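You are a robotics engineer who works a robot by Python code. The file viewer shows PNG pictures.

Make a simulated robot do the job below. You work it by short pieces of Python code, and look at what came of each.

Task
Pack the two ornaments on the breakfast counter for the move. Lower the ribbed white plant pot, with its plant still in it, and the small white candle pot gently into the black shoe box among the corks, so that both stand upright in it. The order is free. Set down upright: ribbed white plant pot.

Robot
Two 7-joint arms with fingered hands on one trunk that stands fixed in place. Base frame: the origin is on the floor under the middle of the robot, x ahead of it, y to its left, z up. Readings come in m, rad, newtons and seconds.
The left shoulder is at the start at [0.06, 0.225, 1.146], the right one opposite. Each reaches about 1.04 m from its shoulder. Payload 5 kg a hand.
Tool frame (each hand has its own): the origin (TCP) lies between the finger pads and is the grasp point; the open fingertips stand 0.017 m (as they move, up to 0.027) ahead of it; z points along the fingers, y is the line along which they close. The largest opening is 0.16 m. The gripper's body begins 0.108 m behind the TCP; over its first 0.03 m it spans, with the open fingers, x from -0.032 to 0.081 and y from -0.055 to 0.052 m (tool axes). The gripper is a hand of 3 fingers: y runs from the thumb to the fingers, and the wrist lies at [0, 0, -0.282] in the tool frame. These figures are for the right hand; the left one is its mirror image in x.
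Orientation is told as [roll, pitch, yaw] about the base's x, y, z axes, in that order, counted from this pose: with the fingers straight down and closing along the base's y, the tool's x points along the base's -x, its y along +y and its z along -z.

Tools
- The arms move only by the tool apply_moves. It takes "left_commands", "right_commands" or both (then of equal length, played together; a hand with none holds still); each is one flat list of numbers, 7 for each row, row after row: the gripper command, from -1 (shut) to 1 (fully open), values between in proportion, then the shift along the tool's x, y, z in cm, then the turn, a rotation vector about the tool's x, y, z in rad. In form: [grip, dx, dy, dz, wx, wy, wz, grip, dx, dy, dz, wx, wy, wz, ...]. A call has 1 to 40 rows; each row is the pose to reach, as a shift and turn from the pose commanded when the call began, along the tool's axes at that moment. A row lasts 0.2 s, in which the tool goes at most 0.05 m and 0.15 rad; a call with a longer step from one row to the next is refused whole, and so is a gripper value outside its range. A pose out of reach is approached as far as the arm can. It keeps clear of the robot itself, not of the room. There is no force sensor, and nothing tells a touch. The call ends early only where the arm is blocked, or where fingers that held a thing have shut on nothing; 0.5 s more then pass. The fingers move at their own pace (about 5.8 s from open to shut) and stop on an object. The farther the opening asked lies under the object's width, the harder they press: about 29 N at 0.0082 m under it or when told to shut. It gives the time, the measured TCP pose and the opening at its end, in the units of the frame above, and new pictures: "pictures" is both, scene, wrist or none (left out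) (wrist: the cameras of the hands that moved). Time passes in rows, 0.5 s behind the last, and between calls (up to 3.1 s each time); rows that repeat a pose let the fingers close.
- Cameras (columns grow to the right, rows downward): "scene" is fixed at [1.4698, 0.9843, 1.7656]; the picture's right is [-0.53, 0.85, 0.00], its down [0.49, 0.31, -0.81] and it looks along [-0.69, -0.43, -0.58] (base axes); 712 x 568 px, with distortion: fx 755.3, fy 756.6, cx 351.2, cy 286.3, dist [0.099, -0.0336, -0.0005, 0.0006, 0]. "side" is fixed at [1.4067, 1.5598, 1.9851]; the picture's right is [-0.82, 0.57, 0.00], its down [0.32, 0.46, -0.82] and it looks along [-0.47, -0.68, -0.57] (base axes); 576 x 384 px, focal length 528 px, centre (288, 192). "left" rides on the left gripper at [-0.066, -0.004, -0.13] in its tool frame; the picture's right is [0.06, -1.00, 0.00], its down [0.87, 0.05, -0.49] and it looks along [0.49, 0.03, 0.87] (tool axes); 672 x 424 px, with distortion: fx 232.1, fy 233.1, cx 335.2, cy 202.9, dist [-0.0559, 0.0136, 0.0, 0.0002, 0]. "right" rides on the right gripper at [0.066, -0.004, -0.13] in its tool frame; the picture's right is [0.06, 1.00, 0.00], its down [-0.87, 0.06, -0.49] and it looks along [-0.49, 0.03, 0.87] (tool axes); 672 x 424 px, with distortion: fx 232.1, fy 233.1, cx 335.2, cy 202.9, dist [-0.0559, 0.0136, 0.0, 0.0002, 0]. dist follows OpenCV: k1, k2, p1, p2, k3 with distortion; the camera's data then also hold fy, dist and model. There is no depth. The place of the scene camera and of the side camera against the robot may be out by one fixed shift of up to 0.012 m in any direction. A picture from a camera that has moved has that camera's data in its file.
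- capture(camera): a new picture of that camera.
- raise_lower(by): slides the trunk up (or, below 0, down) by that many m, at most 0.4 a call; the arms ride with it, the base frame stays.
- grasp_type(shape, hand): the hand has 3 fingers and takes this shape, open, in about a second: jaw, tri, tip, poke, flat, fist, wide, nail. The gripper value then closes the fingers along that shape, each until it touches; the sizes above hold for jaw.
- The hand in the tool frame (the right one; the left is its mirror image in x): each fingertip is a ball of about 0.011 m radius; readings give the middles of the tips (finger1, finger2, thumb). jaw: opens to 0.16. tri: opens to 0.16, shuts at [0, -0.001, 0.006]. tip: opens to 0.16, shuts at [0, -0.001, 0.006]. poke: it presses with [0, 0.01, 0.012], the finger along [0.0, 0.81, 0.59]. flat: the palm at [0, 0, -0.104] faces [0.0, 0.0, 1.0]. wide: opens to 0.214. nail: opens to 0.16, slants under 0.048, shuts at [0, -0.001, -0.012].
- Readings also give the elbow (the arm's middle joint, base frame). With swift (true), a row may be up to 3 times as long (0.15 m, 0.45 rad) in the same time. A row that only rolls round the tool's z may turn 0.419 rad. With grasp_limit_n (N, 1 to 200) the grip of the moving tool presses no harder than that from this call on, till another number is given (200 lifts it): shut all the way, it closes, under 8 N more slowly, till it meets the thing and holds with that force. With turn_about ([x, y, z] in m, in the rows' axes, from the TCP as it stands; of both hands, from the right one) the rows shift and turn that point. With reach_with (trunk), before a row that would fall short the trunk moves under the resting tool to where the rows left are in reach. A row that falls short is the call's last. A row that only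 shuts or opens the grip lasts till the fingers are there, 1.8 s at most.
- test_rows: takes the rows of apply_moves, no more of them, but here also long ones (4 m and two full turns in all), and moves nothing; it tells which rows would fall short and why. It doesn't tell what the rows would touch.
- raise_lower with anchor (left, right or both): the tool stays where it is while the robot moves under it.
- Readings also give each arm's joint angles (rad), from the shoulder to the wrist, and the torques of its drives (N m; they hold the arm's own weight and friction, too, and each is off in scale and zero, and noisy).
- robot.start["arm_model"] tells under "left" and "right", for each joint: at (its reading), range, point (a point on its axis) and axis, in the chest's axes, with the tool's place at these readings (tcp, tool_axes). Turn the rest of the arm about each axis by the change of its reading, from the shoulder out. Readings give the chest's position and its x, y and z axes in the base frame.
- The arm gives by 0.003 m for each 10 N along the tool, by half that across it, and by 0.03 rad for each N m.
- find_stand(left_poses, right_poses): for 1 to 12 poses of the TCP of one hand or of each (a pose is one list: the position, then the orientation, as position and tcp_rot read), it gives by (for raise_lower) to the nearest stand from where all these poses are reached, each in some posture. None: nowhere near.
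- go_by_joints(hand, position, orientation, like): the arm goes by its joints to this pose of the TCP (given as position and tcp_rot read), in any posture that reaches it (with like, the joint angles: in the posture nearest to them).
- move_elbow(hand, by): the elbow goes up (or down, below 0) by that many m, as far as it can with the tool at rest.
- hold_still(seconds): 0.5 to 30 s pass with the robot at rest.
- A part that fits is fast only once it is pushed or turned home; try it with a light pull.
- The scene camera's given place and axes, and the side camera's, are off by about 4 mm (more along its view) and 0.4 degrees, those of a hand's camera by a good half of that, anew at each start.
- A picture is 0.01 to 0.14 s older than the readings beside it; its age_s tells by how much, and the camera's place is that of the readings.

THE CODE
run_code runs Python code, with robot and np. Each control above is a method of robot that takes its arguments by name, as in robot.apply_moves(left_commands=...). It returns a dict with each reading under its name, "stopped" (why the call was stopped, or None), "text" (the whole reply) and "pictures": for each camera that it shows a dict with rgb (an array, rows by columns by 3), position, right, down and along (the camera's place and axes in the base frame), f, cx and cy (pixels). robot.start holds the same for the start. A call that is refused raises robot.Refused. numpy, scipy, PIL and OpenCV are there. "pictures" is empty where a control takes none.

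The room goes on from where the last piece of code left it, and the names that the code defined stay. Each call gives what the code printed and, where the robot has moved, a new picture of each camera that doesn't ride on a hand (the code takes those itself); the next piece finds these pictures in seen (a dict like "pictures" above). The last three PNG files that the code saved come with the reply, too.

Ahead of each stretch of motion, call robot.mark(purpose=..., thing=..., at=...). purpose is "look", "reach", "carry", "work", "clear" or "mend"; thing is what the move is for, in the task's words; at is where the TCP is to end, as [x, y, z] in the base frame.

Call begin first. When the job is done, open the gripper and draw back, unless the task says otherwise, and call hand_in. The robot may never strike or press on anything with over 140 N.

Request:
begin()

```text
The code runs in /workdir/runs/start0.
time_s: 0.0
left_position: [0.5167, 0.5361, 1.1106]
left_tcp_rot: [0.0, 0.002, 0.0]
left_width: 0.1603
left_shape: jaw
left_fingertips: [[-0.015, 0.0911, 0.0062], [0.0149, 0.0919, 0.0058], [0.0006, -0.0914, 0.0052]]
left_joint angles: [0.379, 0.279, -0.061, 1.504, -0.737, 1.449, 0.81]
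left_joint torques: [-6.97, -17.61, 3.82, -9.95, -0.05, -0.06, -0.1]
left_elbow: [0.1979, 0.4082, 1.4809]
right_position: [0.531, 0.0164, 1.2143]
right_tcp_rot: [0.0, 0.001, 0.001]
right_width: 0.1601
right_shape: jaw
right_fingertips: [[0.0154, 0.0901, 0.0072], [-0.0151, 0.0901, 0.007], [-0.0001, -0.0924, 0.0046]]
right_joint angles: [-0.763, 0.541, -0.202, 1.368, -0.719, 1.73, -1.48]
right_joint torques: [-6.21, -17.85, 2.43, -9.41, -0.11, -0.14, -0.05]
right_elbow: [0.2395, -0.1845, 1.5065]
trunk travel left (down, up): [-0.534, 0.056]
chest position: [-0.0004, 0.0004, 1.1458]
chest axes: [[1.0, 0.0004, -0.0001], [-0.0004, 1.0, -0.0001], [0.0001, 0.0001, 1.0]]
at 0 s; pictures: scene, side
```

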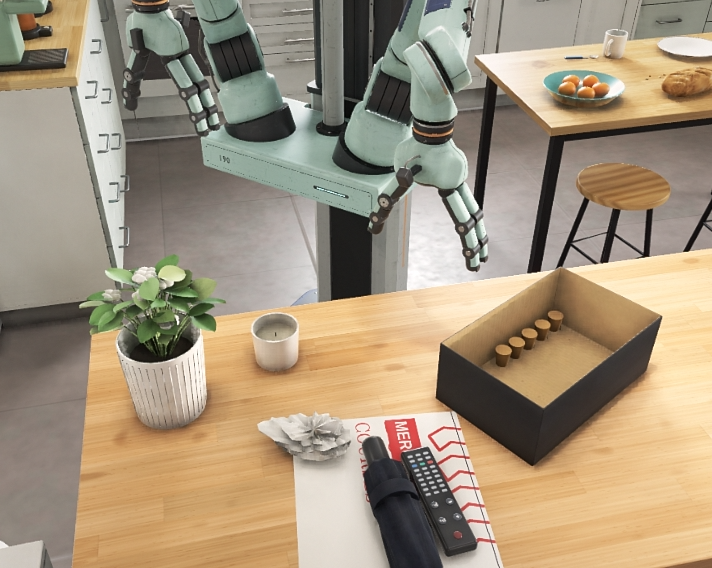

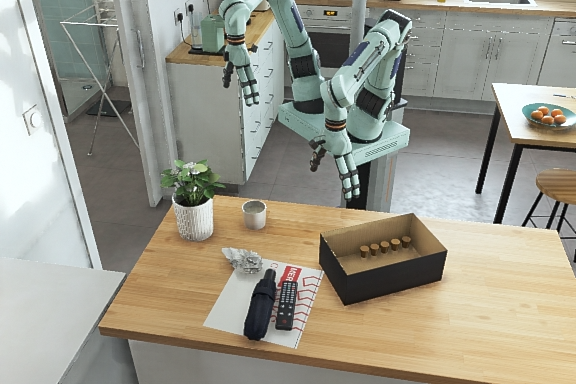

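```python
from PIL import Image
import cv2, json
print({k:(v if k not in('pictures','text') else '') for k,v in robot.start.items()})
P={}
for c in ['scene','side','left','right']:
    r=robot.capture(camera=c)
    P[c]=r['pictures'][c]
    print(c,{k:v for k,v in P[c].items() if k!='rgb'})
Image.fromarray(P['scene']['rgb']).resize((1424,1136),Image.LANCZOS).save('scene.png')
Image.fromarray(P['left']['rgb']).resize((1344,848),Image.LANCZOS).save('left.png')
Image.fromarray(P['right']['rgb']).resize((1344,848),Image.LANCZOS).save('right.png')
```

```text
{'stopped': None, 'text': '', 'time_s': 0.0, 'left_position': [0.5167, 0.5361, 1.1106], 'left_tcp_rot': [0.0, 0.002, 0.0], 'left_width': 0.1603, 'left_shape': 'jaw', 'left_fingertips': [[-0.015, 0.0911, 0.0062], [0.0149, 0.0919, 0.0058], [0.0006, -0.0914, 0.0052]], 'left_joint angles': [0.379, 0.279, -0.061, 1.504, -0.737, 1.449, 0.81], 'left_joint torques': [-6.97, -17.61, 3.82, -9.95, -0.05, -0.06, -0.1], 'left_elbow': [0.1979, 0.4082, 1.4809], 'right_position': [0.531, 0.0164, 1.2143], 'right_tcp_rot': [0.0, 0.001, 0.001], 'right_width': 0.1601, 'right_shape': 'jaw', 'right_fingertips': [[0.0154, 0.0901, 0.0072], [-0.0151, 0.0901, 0.007], [-0.0001, -0.0924, 0.0046]], 'right_joint angles': [-0.763, 0.541, -0.202, 1.368, -0.719, 1.73, -1.48], 'right_joint torques': [-6.21, -17.85, 2.43, -9.41, -0.11, -0.14, -0.05], 'right_elbow': [0.2395, -0.1845, 1.5065], 'trunk travel left (down, up)': [-0.534, 0.056], 'chest position': [-0.0004, 0.0004, 1.1458], 'chest axes': [[1.0, 0.0004, -0.0001], [-0.0004, 1.0, -0.0001], [0.0001, 0.0001, 1.0]], 'pictures': '', 'arm_model': {'left': {'at': [0.37821, 0.27978, -0.06056, 1.50535, -0.73583, 1.44793, 0.80931], 'range': [[-2.25147, 2.25147], [-1.46608, 2.05949], [-2.56563, 2.56563], [0.03491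, 2.56563], [-2.86234, 2.86234], [-2.86234, 2.86234], [-3.00197, 3.00197]], 'point': [[0.0599, 0.1661, -0.1603], [0.0599, 0.2247, 0.0001], [0.0908, 0.2759, 0.1047], [0.1968, 0.4068, 0.3332], [0.3045, 0.4585, 0.3293], [0.5169, 0.535, 0.2471], [0.517, 0.535, 0.1771]], 'axis': [[-0.0001, 0.3428, 0.9394], [-0.3692, 0.873, -0.3186], [-0.2565, -0.4252, -0.868], [-0.4226, 0.857, -0.295], [-0.8842, -0.3183, 0.3419], [-0.5978, 0.6265, 0.5002], [-0.0002, -0.0002, 1.0]], 'slides': [False, False, False, False, False, False, False], 'tcp': [0.517, 0.5351, -0.0346], 'tool_axes': [[-1.0, -0.0003, -0.0002], [-0.0003, 1.0, 0.0002], [0.0002, 0.0002, -1.0]]}, 'right': {'at': [-0.76271, 0.54175, -0.20211, 1.36747, -0.7196, 1.72945, -1.47934], 'range': [[-2.25147, 2.25147], [-1.46608, 2.05949], [-2.56563, 2.56563], [0.03491, 2.56563], [-2.86234, 2.86234], [-2.86234, 2.86234], [-3.00197, 3.00197]], 'point': [[0.0599, -0.1664, -0.1604], [0.0599, -0.225, 0.0001], [0.1048, -0.2201, 0.1118], [0.2386, -0.186, 0.3598], [0.3381, -0.1237, 0.3828], [0.5316, 0.0152, 0.3512], [0.5316, 0.0152, 0.2812]], 'axis': [[0.0001, 0.343, -0.9393], [-0.6909, 0.6791, 0.248], [0.3728, 0.0407, 0.927], [-0.5525, 0.8124, 0.1865], [0.8055, 0.5779, -0.1315], [-0.0794, 0.8624, -0.5001], [0.0002, 0.0002, -1.0]], 'slides': [False, False, False, False, False, False, False], 'tcp': [0.5316, 0.0152, 0.0694], 'tool_axes': [[-1.0, -0.0004, -0.0002], [-0.0004, 1.0, 0.0001], [0.0002, 0.0002, -1.0]]}}}
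scene {'position': array([1.4698, 0.9843, 1.7656]), 'right': array([-0.5308,  0.8475,  0.    ]), 'down': array([ 0.4941,  0.3095, -0.8124]), 'along': array([-0.6885, -0.4313, -0.5831]), 'f': 755.3, 'cx': 351.2, 'cy': 286.3, 'fy': 756.6, 'dist': array([ 0.099 , -0.0336, -0.0005,  0.0006,  0.    ]), 'model': 'radial', 'age_s': 0.047}
side {'position': array([1.4067, 1.5598, 1.9851]), 'right': array([-0.8207,  0.5713,  0.    ]), 'down': array([ 0.3233,  0.4644, -0.8245]), 'along': array([-0.4711, -0.6767, -0.5659]), 'f': 527.5, 'cx': 288.0, 'cy': 192.0, 'age_s': 0.047}
left {'position': array([0.5818, 0.5308, 1.2417]), 'right': array([-6.020e-02, -9.982e-01, -2.000e-04]), 'down': array([-0.8688,  0.0523,  0.4925]), 'along': array([-0.4915,  0.0298, -0.8703]), 'f': 232.1, 'cx': 335.2, 'cy': 202.9, 'fy': 233.1, 'dist': array([-0.0559,  0.0136,  0.    ,  0.0002,  0.    ]), 'model': 'radial', 'age_s': 0.049}
right {'position': array([0.466 , 0.0116, 1.3451]), 'right': array([-6.27e-02,  9.98e-01, -9.00e-04]), 'down': array([0.8697, 0.055 , 0.4906]), 'along': array([ 0.4896,  0.0299, -0.8714]), 'f': 232.1, 'cx': 335.2, 'cy': 202.9, 'fy': 233.1, 'dist': array([-0.0559,  0.0136,  0.    ,  0.0002,  0.    ]), 'model': 'radial', 'age_s': 0.041}
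at 0 s; pictures: scene.png, left.png, right.png
```

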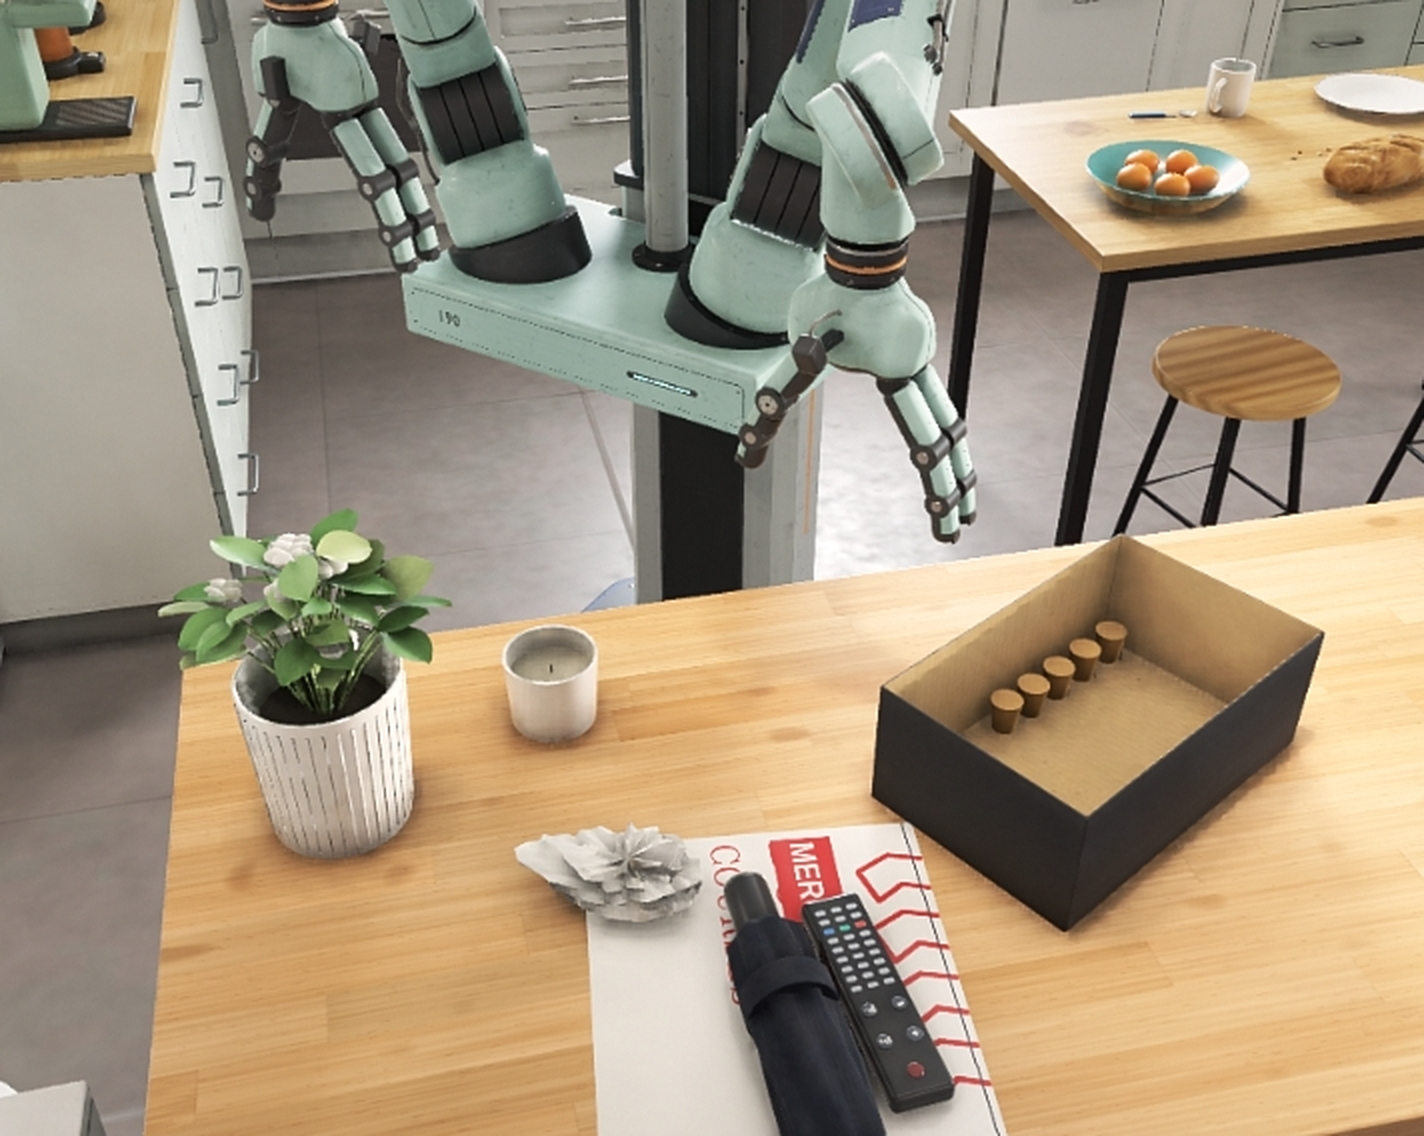

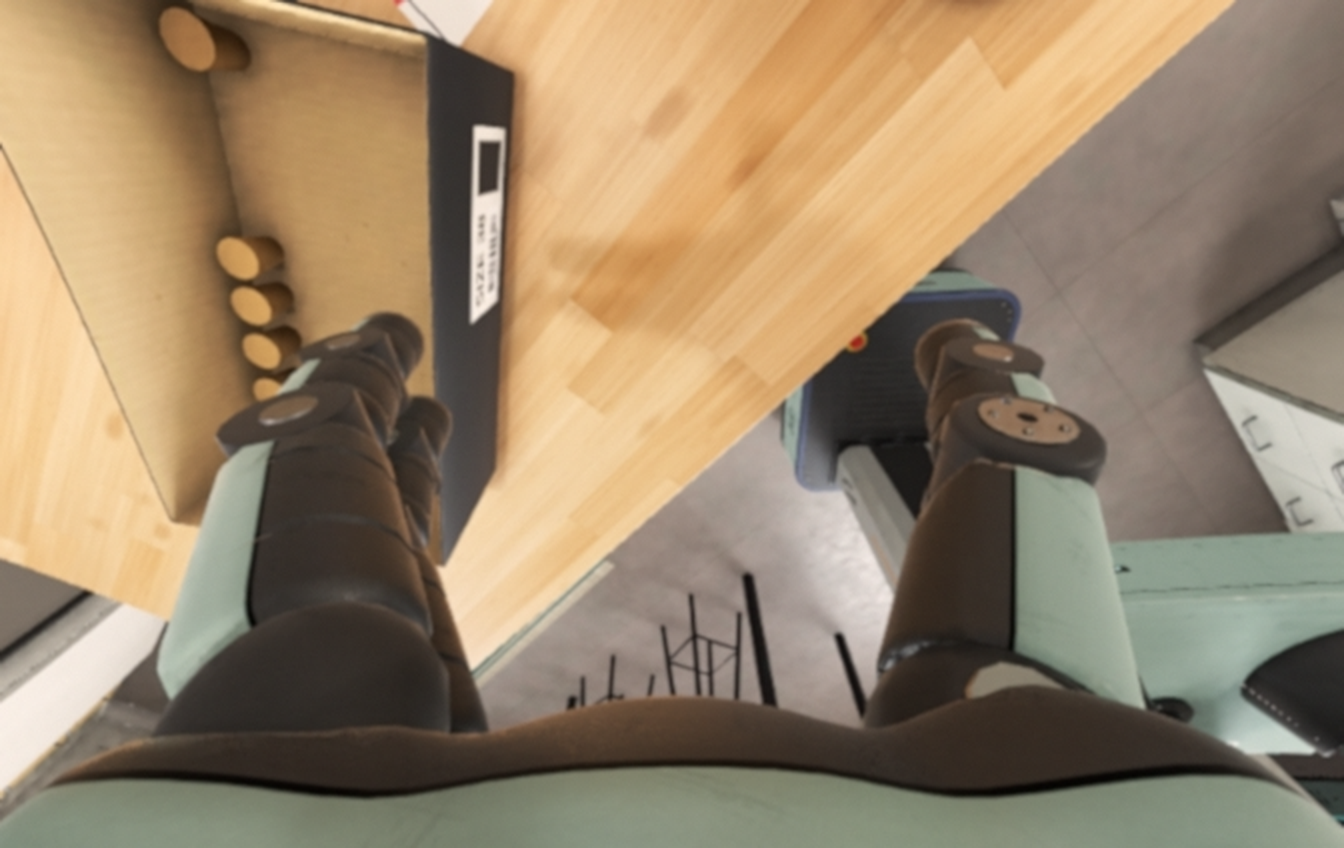

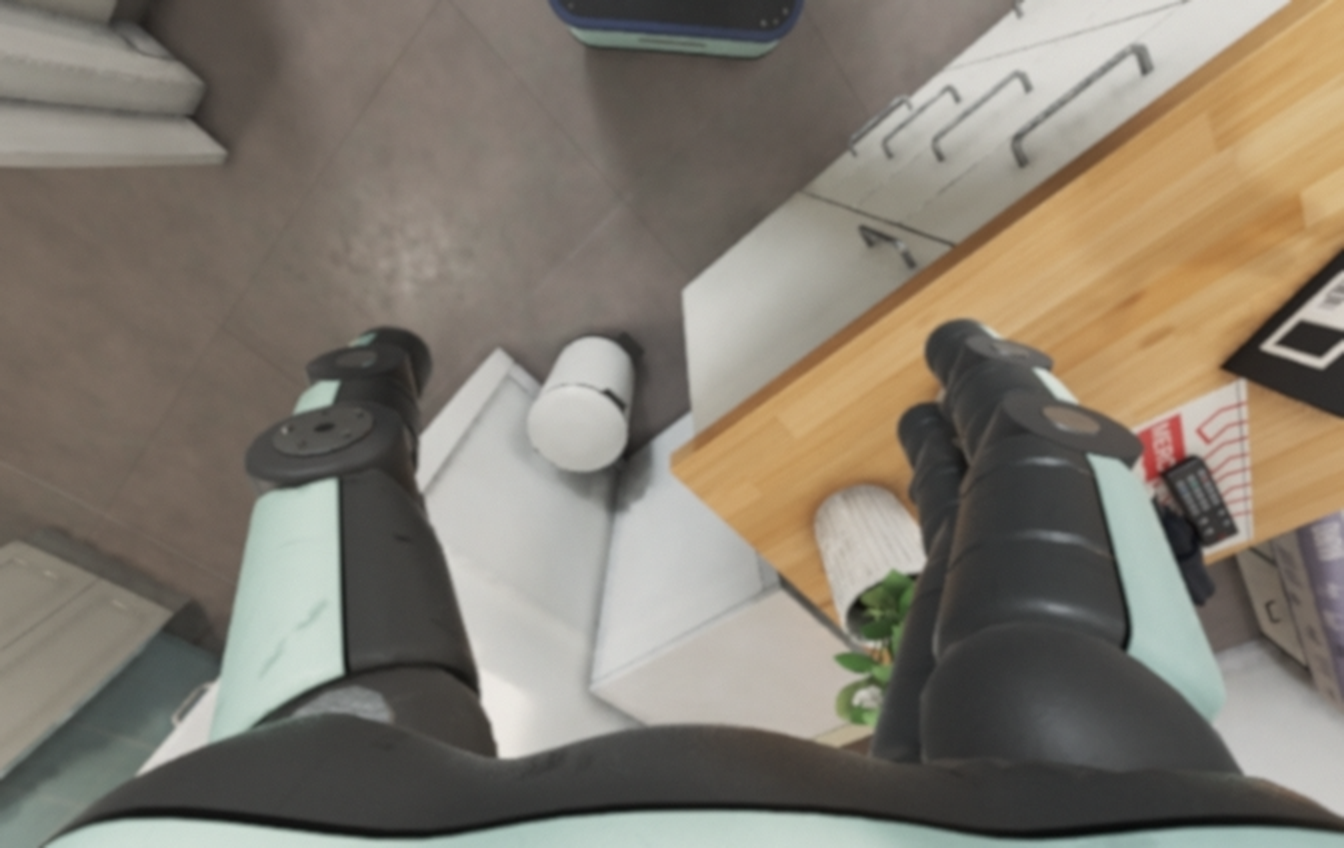

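```python
from PIL import ImageDraw
def K(c): 
    return np.array([[c['f'],0,c['cx']],[0,c.get('fy',c['f']),c['cy']],[0,0,1.]]), np.array(c.get('dist',np.zeros(5)),float)
def RC(c): return np.array([c['right'],c['down'],c['along']],float)
def ray(c,uv):
    k,d=K(c)
    p=cv2.undistortPointsIter(np.array([[uv]],float),k,d,None,None,(cv2.TERM_CRITERIA_COUNT|cv2.TERM_CRITERIA_EPS,100,1e-9))[0,0]
    v=RC(c).T@np.array([p[0],p[1],1]); return np.array(c['position'],float),v/np.linalg.norm(v)
def proj(c,X):
    k,d=K(c); X=np.atleast_2d(np.array(X,float))
    Y=(X-c['position'])@RC(c).T
    return cv2.projectPoints(Y,np.zeros(3),np.zeros(3),k,d)[0][:,0]
def onz(c,uv,z):
    o,v=ray(c,uv); return o+v*(z-o[2])/v[2]
def tri(obs):
    A=np.zeros((3,3));b=np.zeros(3)
    for c,uv in obs:
        o,v=ray(c,uv);M=np.eye(3)-np.outer(v,v);A+=M;b+=M@o
    X=np.linalg.solve(A,b)
    return X,[np.round(proj(c,X)[0]-uv,1) for c,uv in obs]
def crop(c,box,s,name,step=10,pts=None,lines=None,grid=True):
    x0,y0,x1,y1=box
    im=Image.fromarray(c['rgb']).crop(box).resize(((x1-x0)*s,(y1-y0)*s),Image.BICUBIC)
    d=ImageDraw.Draw(im)
    f=lambda p:((p[0]-x0+.5)*s,(p[1]-y0+.5)*s)
    if grid:
      for x in range((x0//step+1)*step,x1,step):
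        X=(x-x0+.5)*s; d.line([(X,0),(X,8)],fill=(255,0,0)); d.text((X+2,8),str(x),fill=(255,0,0))
        for y in range((y0//step+1)*step,y1,step):
            Y=(y-y0+.5)*s; d.ellipse([X-1,Y-1,X+1,Y+1],fill=(0,90,255))
      for y in range((y0//step+1)*step,y1,step):
        Y=(y-y0+.5)*s; d.line([(0,Y),(8,Y)],fill=(255,0,0)); d.text((10,Y-5),str(y),fill=(255,0,0))
    for L in (lines or []):
        d.line([f(p) for p in proj(c,L)],fill=(255,0,255))
    for p in (pts or []):
        X,Y=f(proj(c,p)[0]); d.ellipse([X-3,Y-3,X+3,Y+3],outline=(255,0,0))
    im.save(name)
crop(P['scene'],(420,250,680,480),5,'a.png')
crop(P['side'],(305,200,460,315),8,'b.png')
crop(P['side'],(150,150,290,280),8,'c.png')
```

```text
at 0 s; pictures: a.png, b.png, c.png
```

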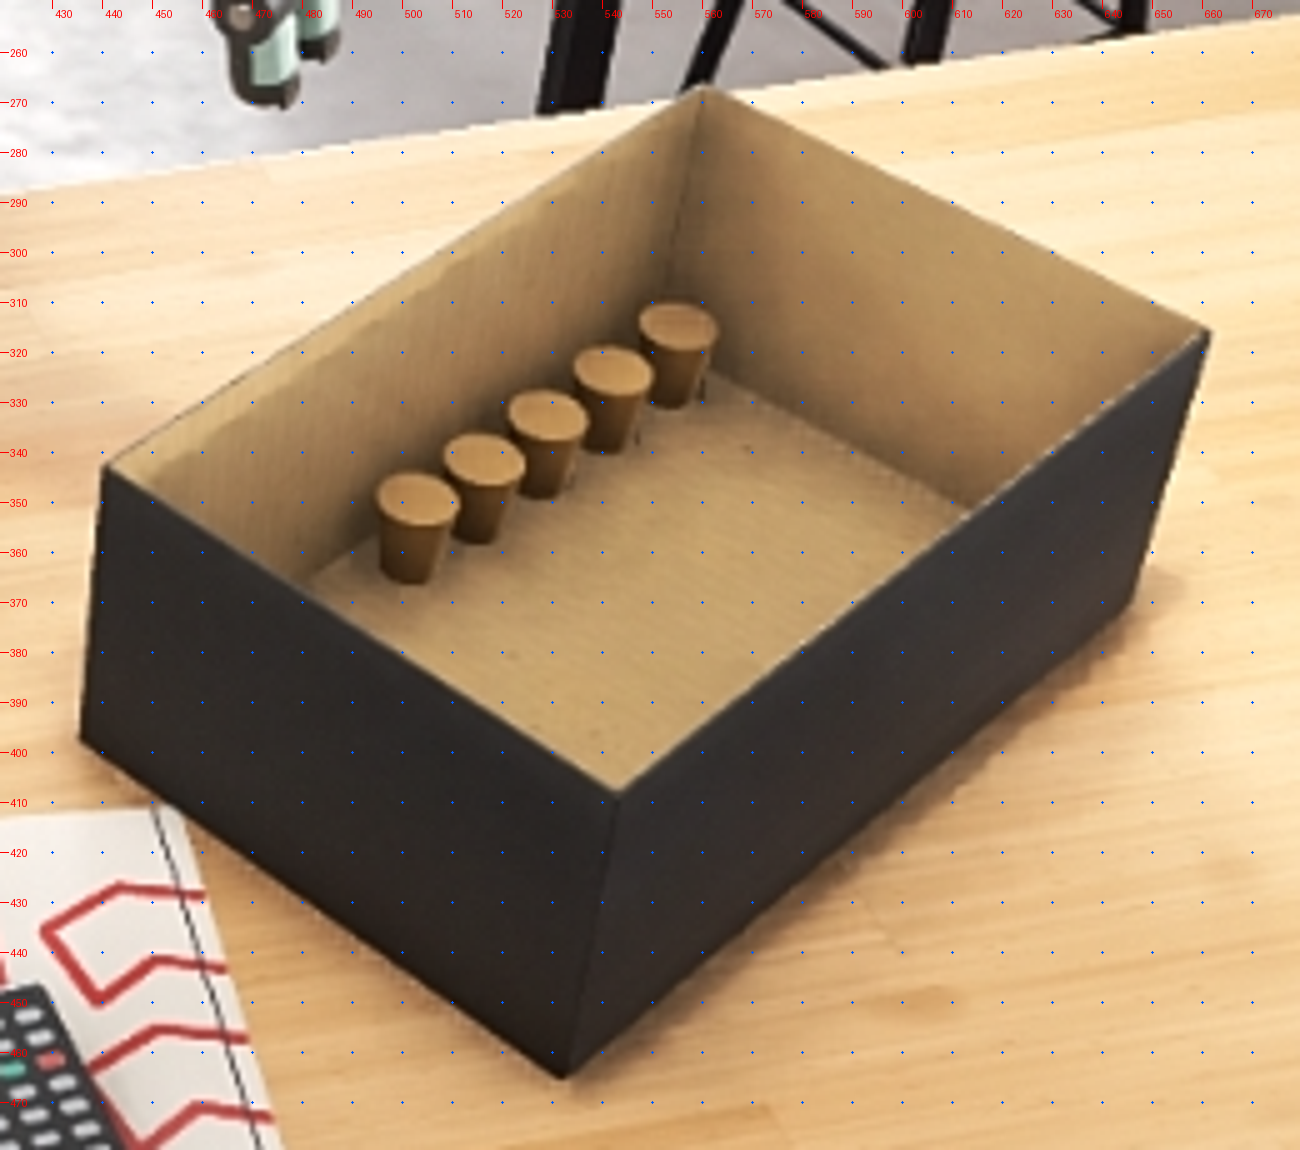

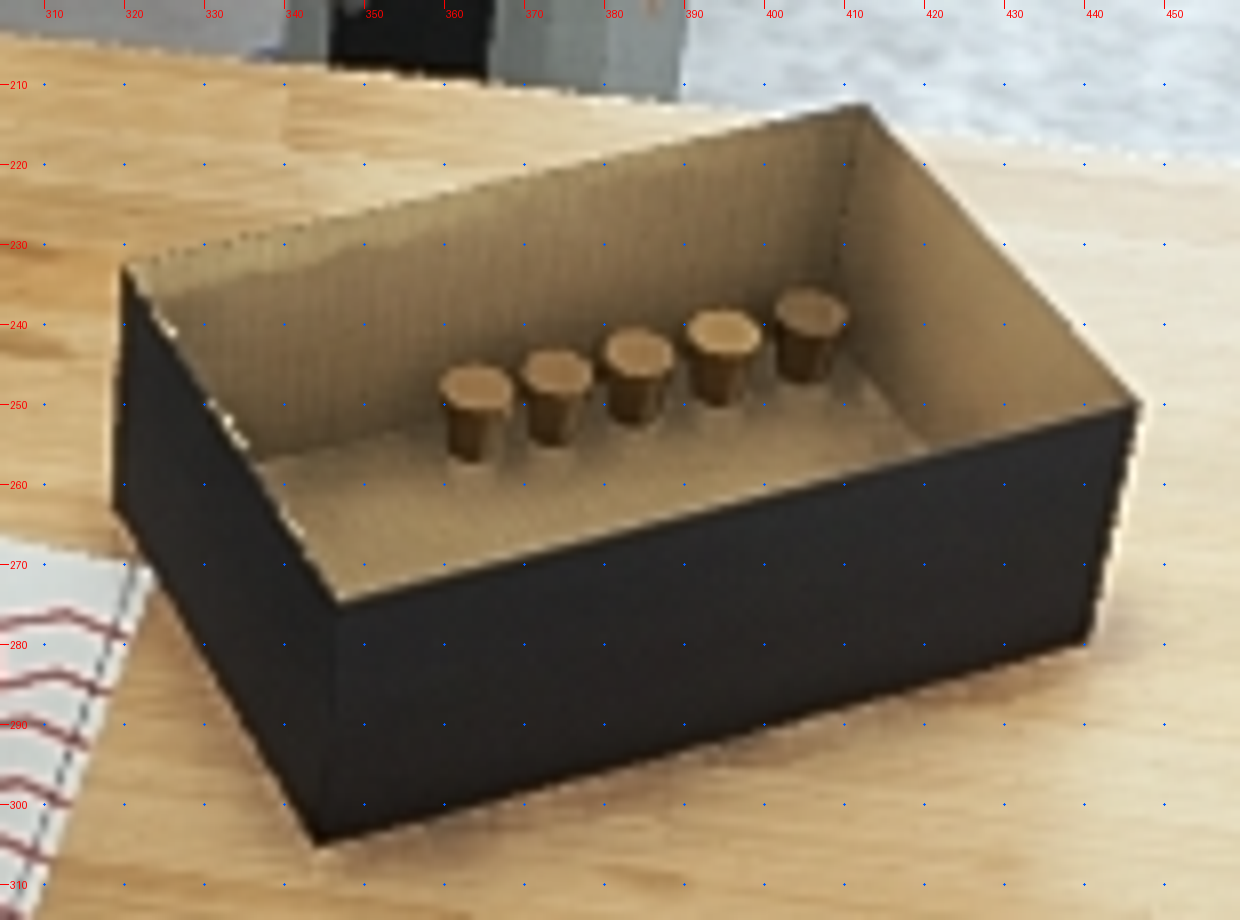

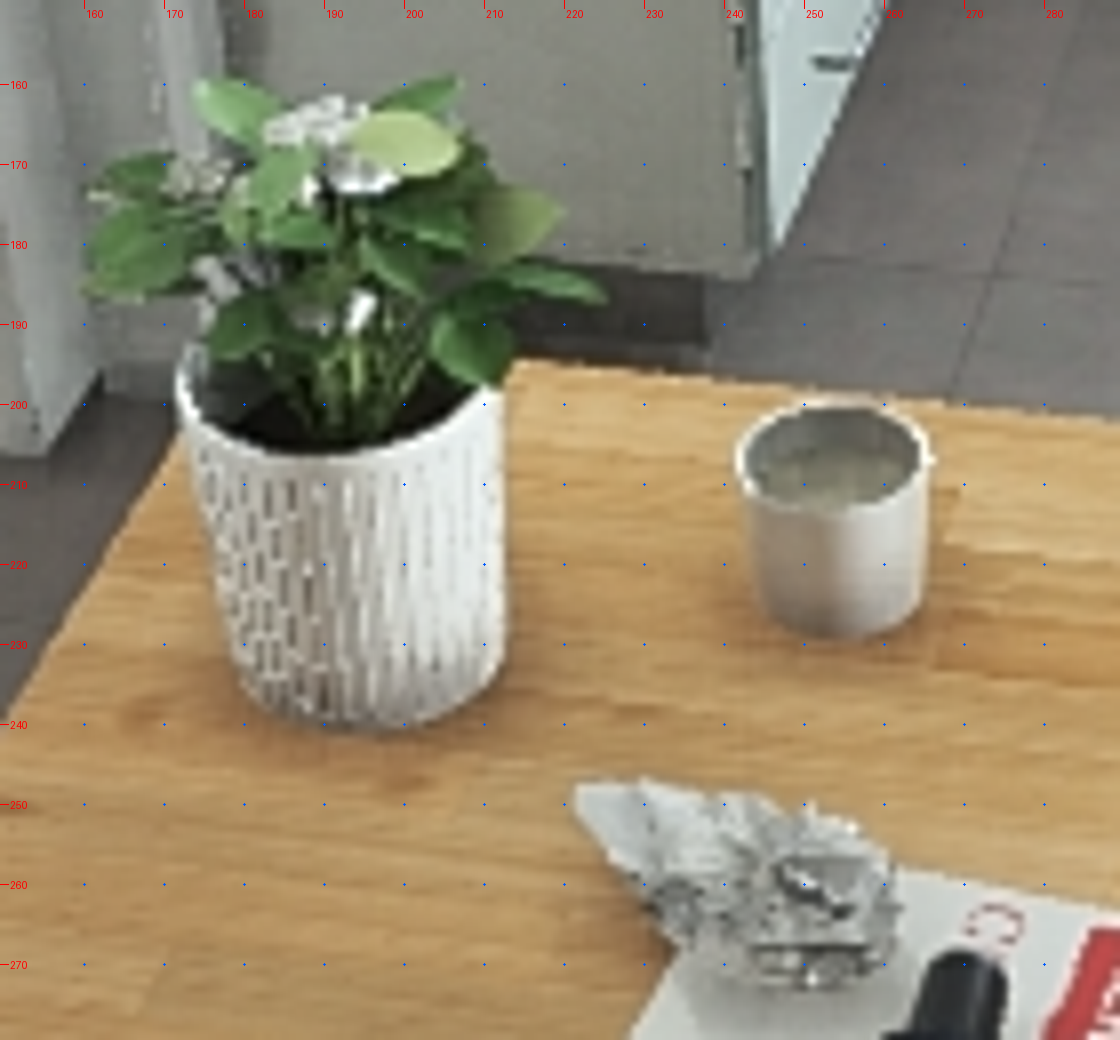

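```python
S,D,L,Rr=P['scene'],P['side'],P['left'],P['right']
crop(S,(70,240,320,440),5,'a.png')
crop(L,(0,0,280,320),4,'b.png')
crop(Rr,(320,100,672,380),4,'c.png')
pairs={'A_t':((440,342.6),(319.7,232.6)),'B_t':((560.3,266.2),(412.3,212.2)),'C_t':((661.8,315.8),(446.8,249.7)),'D_t':((543,408.3),(346.8,275)),
'A_b':((435.5,397.5),(318.5,263)),'C_b':((645.8,370),(440.5,279.8)),'D_b':((532.2,465.5),(344,305.3)),'k1':((503,349.3),(364,247.8)),'k5':((555.2,314.8),(405.8,238.4))}
for k,(a,b) in pairs.items(): print(k,*tri([(S,a),(D,b)]))
```

```text
A_t [0.64484849 0.62768498 1.02005303] [array([-0. ,  1.2]), array([ 0.2, -0.6])]
B_t [0.35286619 0.71250309 1.02248722] [array([0. , 1.4]), array([ 0.1, -0.8])]
C_t [0.40314399 0.89262077 1.02279776] [array([-0.,  1.]), array([ 0.1, -0.6])]
D_t [0.69456139 0.80886462 1.01958139] [array([-0. ,  1.3]), array([ 0.2, -0.6])]
A_b [0.64395465 0.62776723 0.90285185] [array([-0.1,  1.8]), array([ 0.3, -0.9])]
C_b [0.40162056 0.89305589 0.90780853] [array([-0. ,  1.1]), array([ 0.1, -0.6])]
D_b [0.69613423 0.80969289 0.90707888] [array([-0.1,  0.9]), array([ 0.2, -0.4])]
k1 [0.51679981 0.68607657 0.94081581] [array([-0. ,  1.2]), array([ 0.1, -0.6])]
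k5 [0.38042653 0.72654599 0.94071189] [array([-0. ,  1.1]), array([ 0.1, -0.6])]
at 0 s; pictures: a.png, b.png, c.png
```

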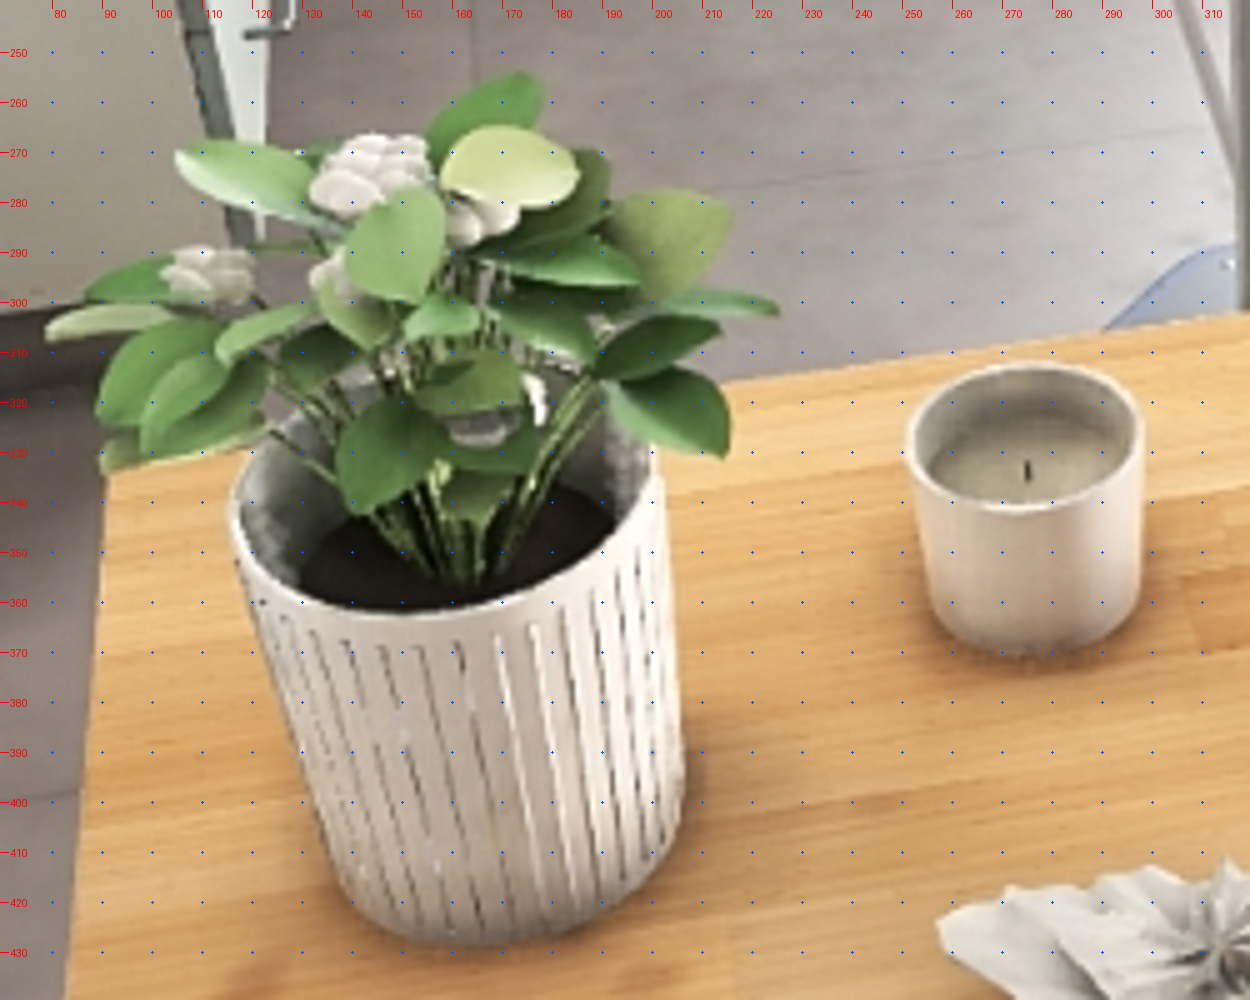

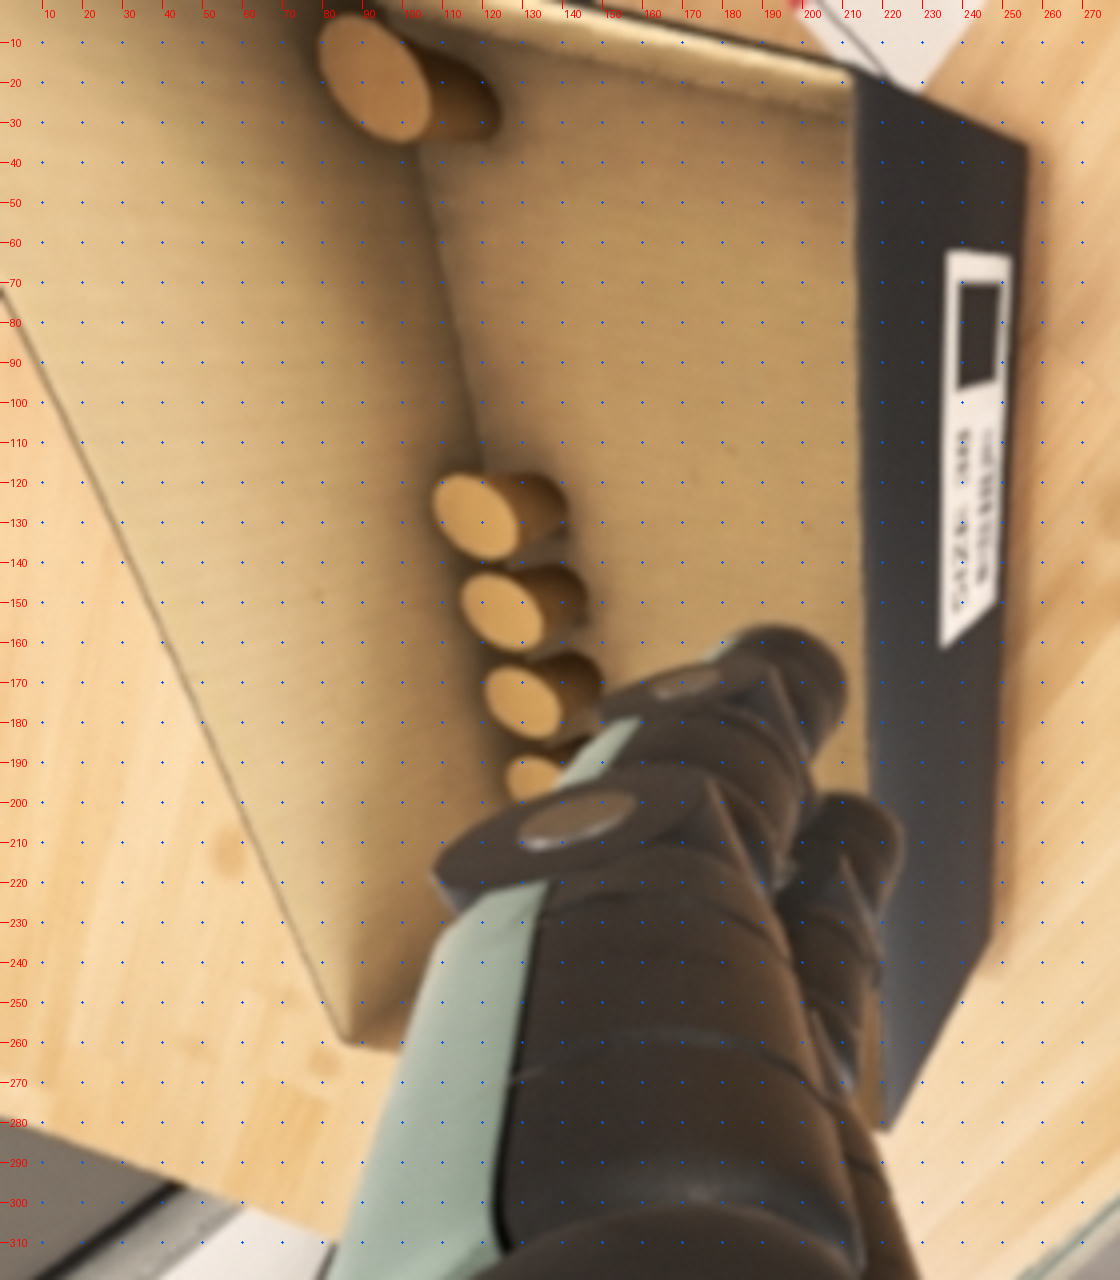

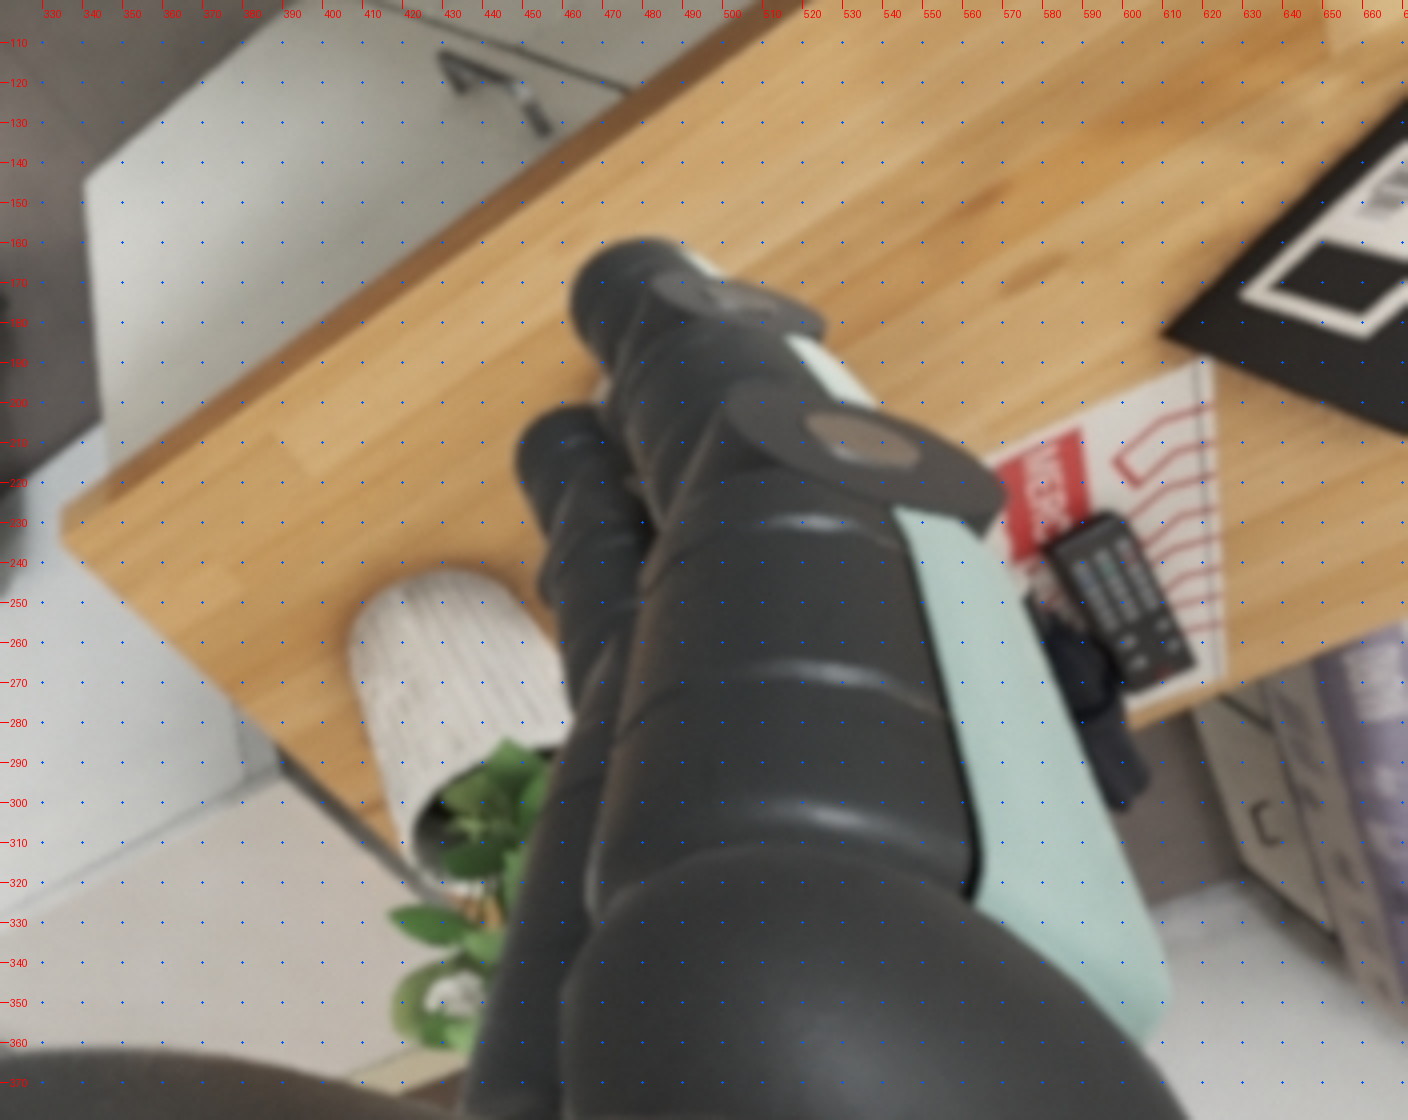

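```python
from scipy.spatial.transform import Rotation as Rot
R0=np.diag([-1.,1,-1])
def Rof(rpy): return Rot.from_euler('xyz',rpy).as_matrix()@R0
def rpyof(R): return Rot.from_matrix(R@R0.T).as_euler('xyz')
st=robot.start
tips={}
for h in ['left','right']:
    R=Rof(st[h+'_tcp_rot']);p=np.array(st[h+'_position'])
    tips[h]=[p+R@np.array(t) for t in st[h+'_fingertips']]
allt=tips['left']+tips['right']
crop(S,(100,50,510,290),3,'a.png',pts=allt,step=20)
crop(D,(210,50,380,210),7,'b.png',pts=allt)
im=Image.new('RGB',(1500,1000))
crop(S,(330,400,510,568),4,'t1.png');crop(D,(195,250,330,355),5,'t2.png')
im.paste(Image.open('t1.png'),(0,0));im.paste(Image.open('t2.png'),(730,0));im.crop((0,0,1410,680)).save('c.png')
import os;os.remove('t1.png');os.remove('t2.png')
```

```text
at 0 s; pictures: a.png, b.png, c.png
```

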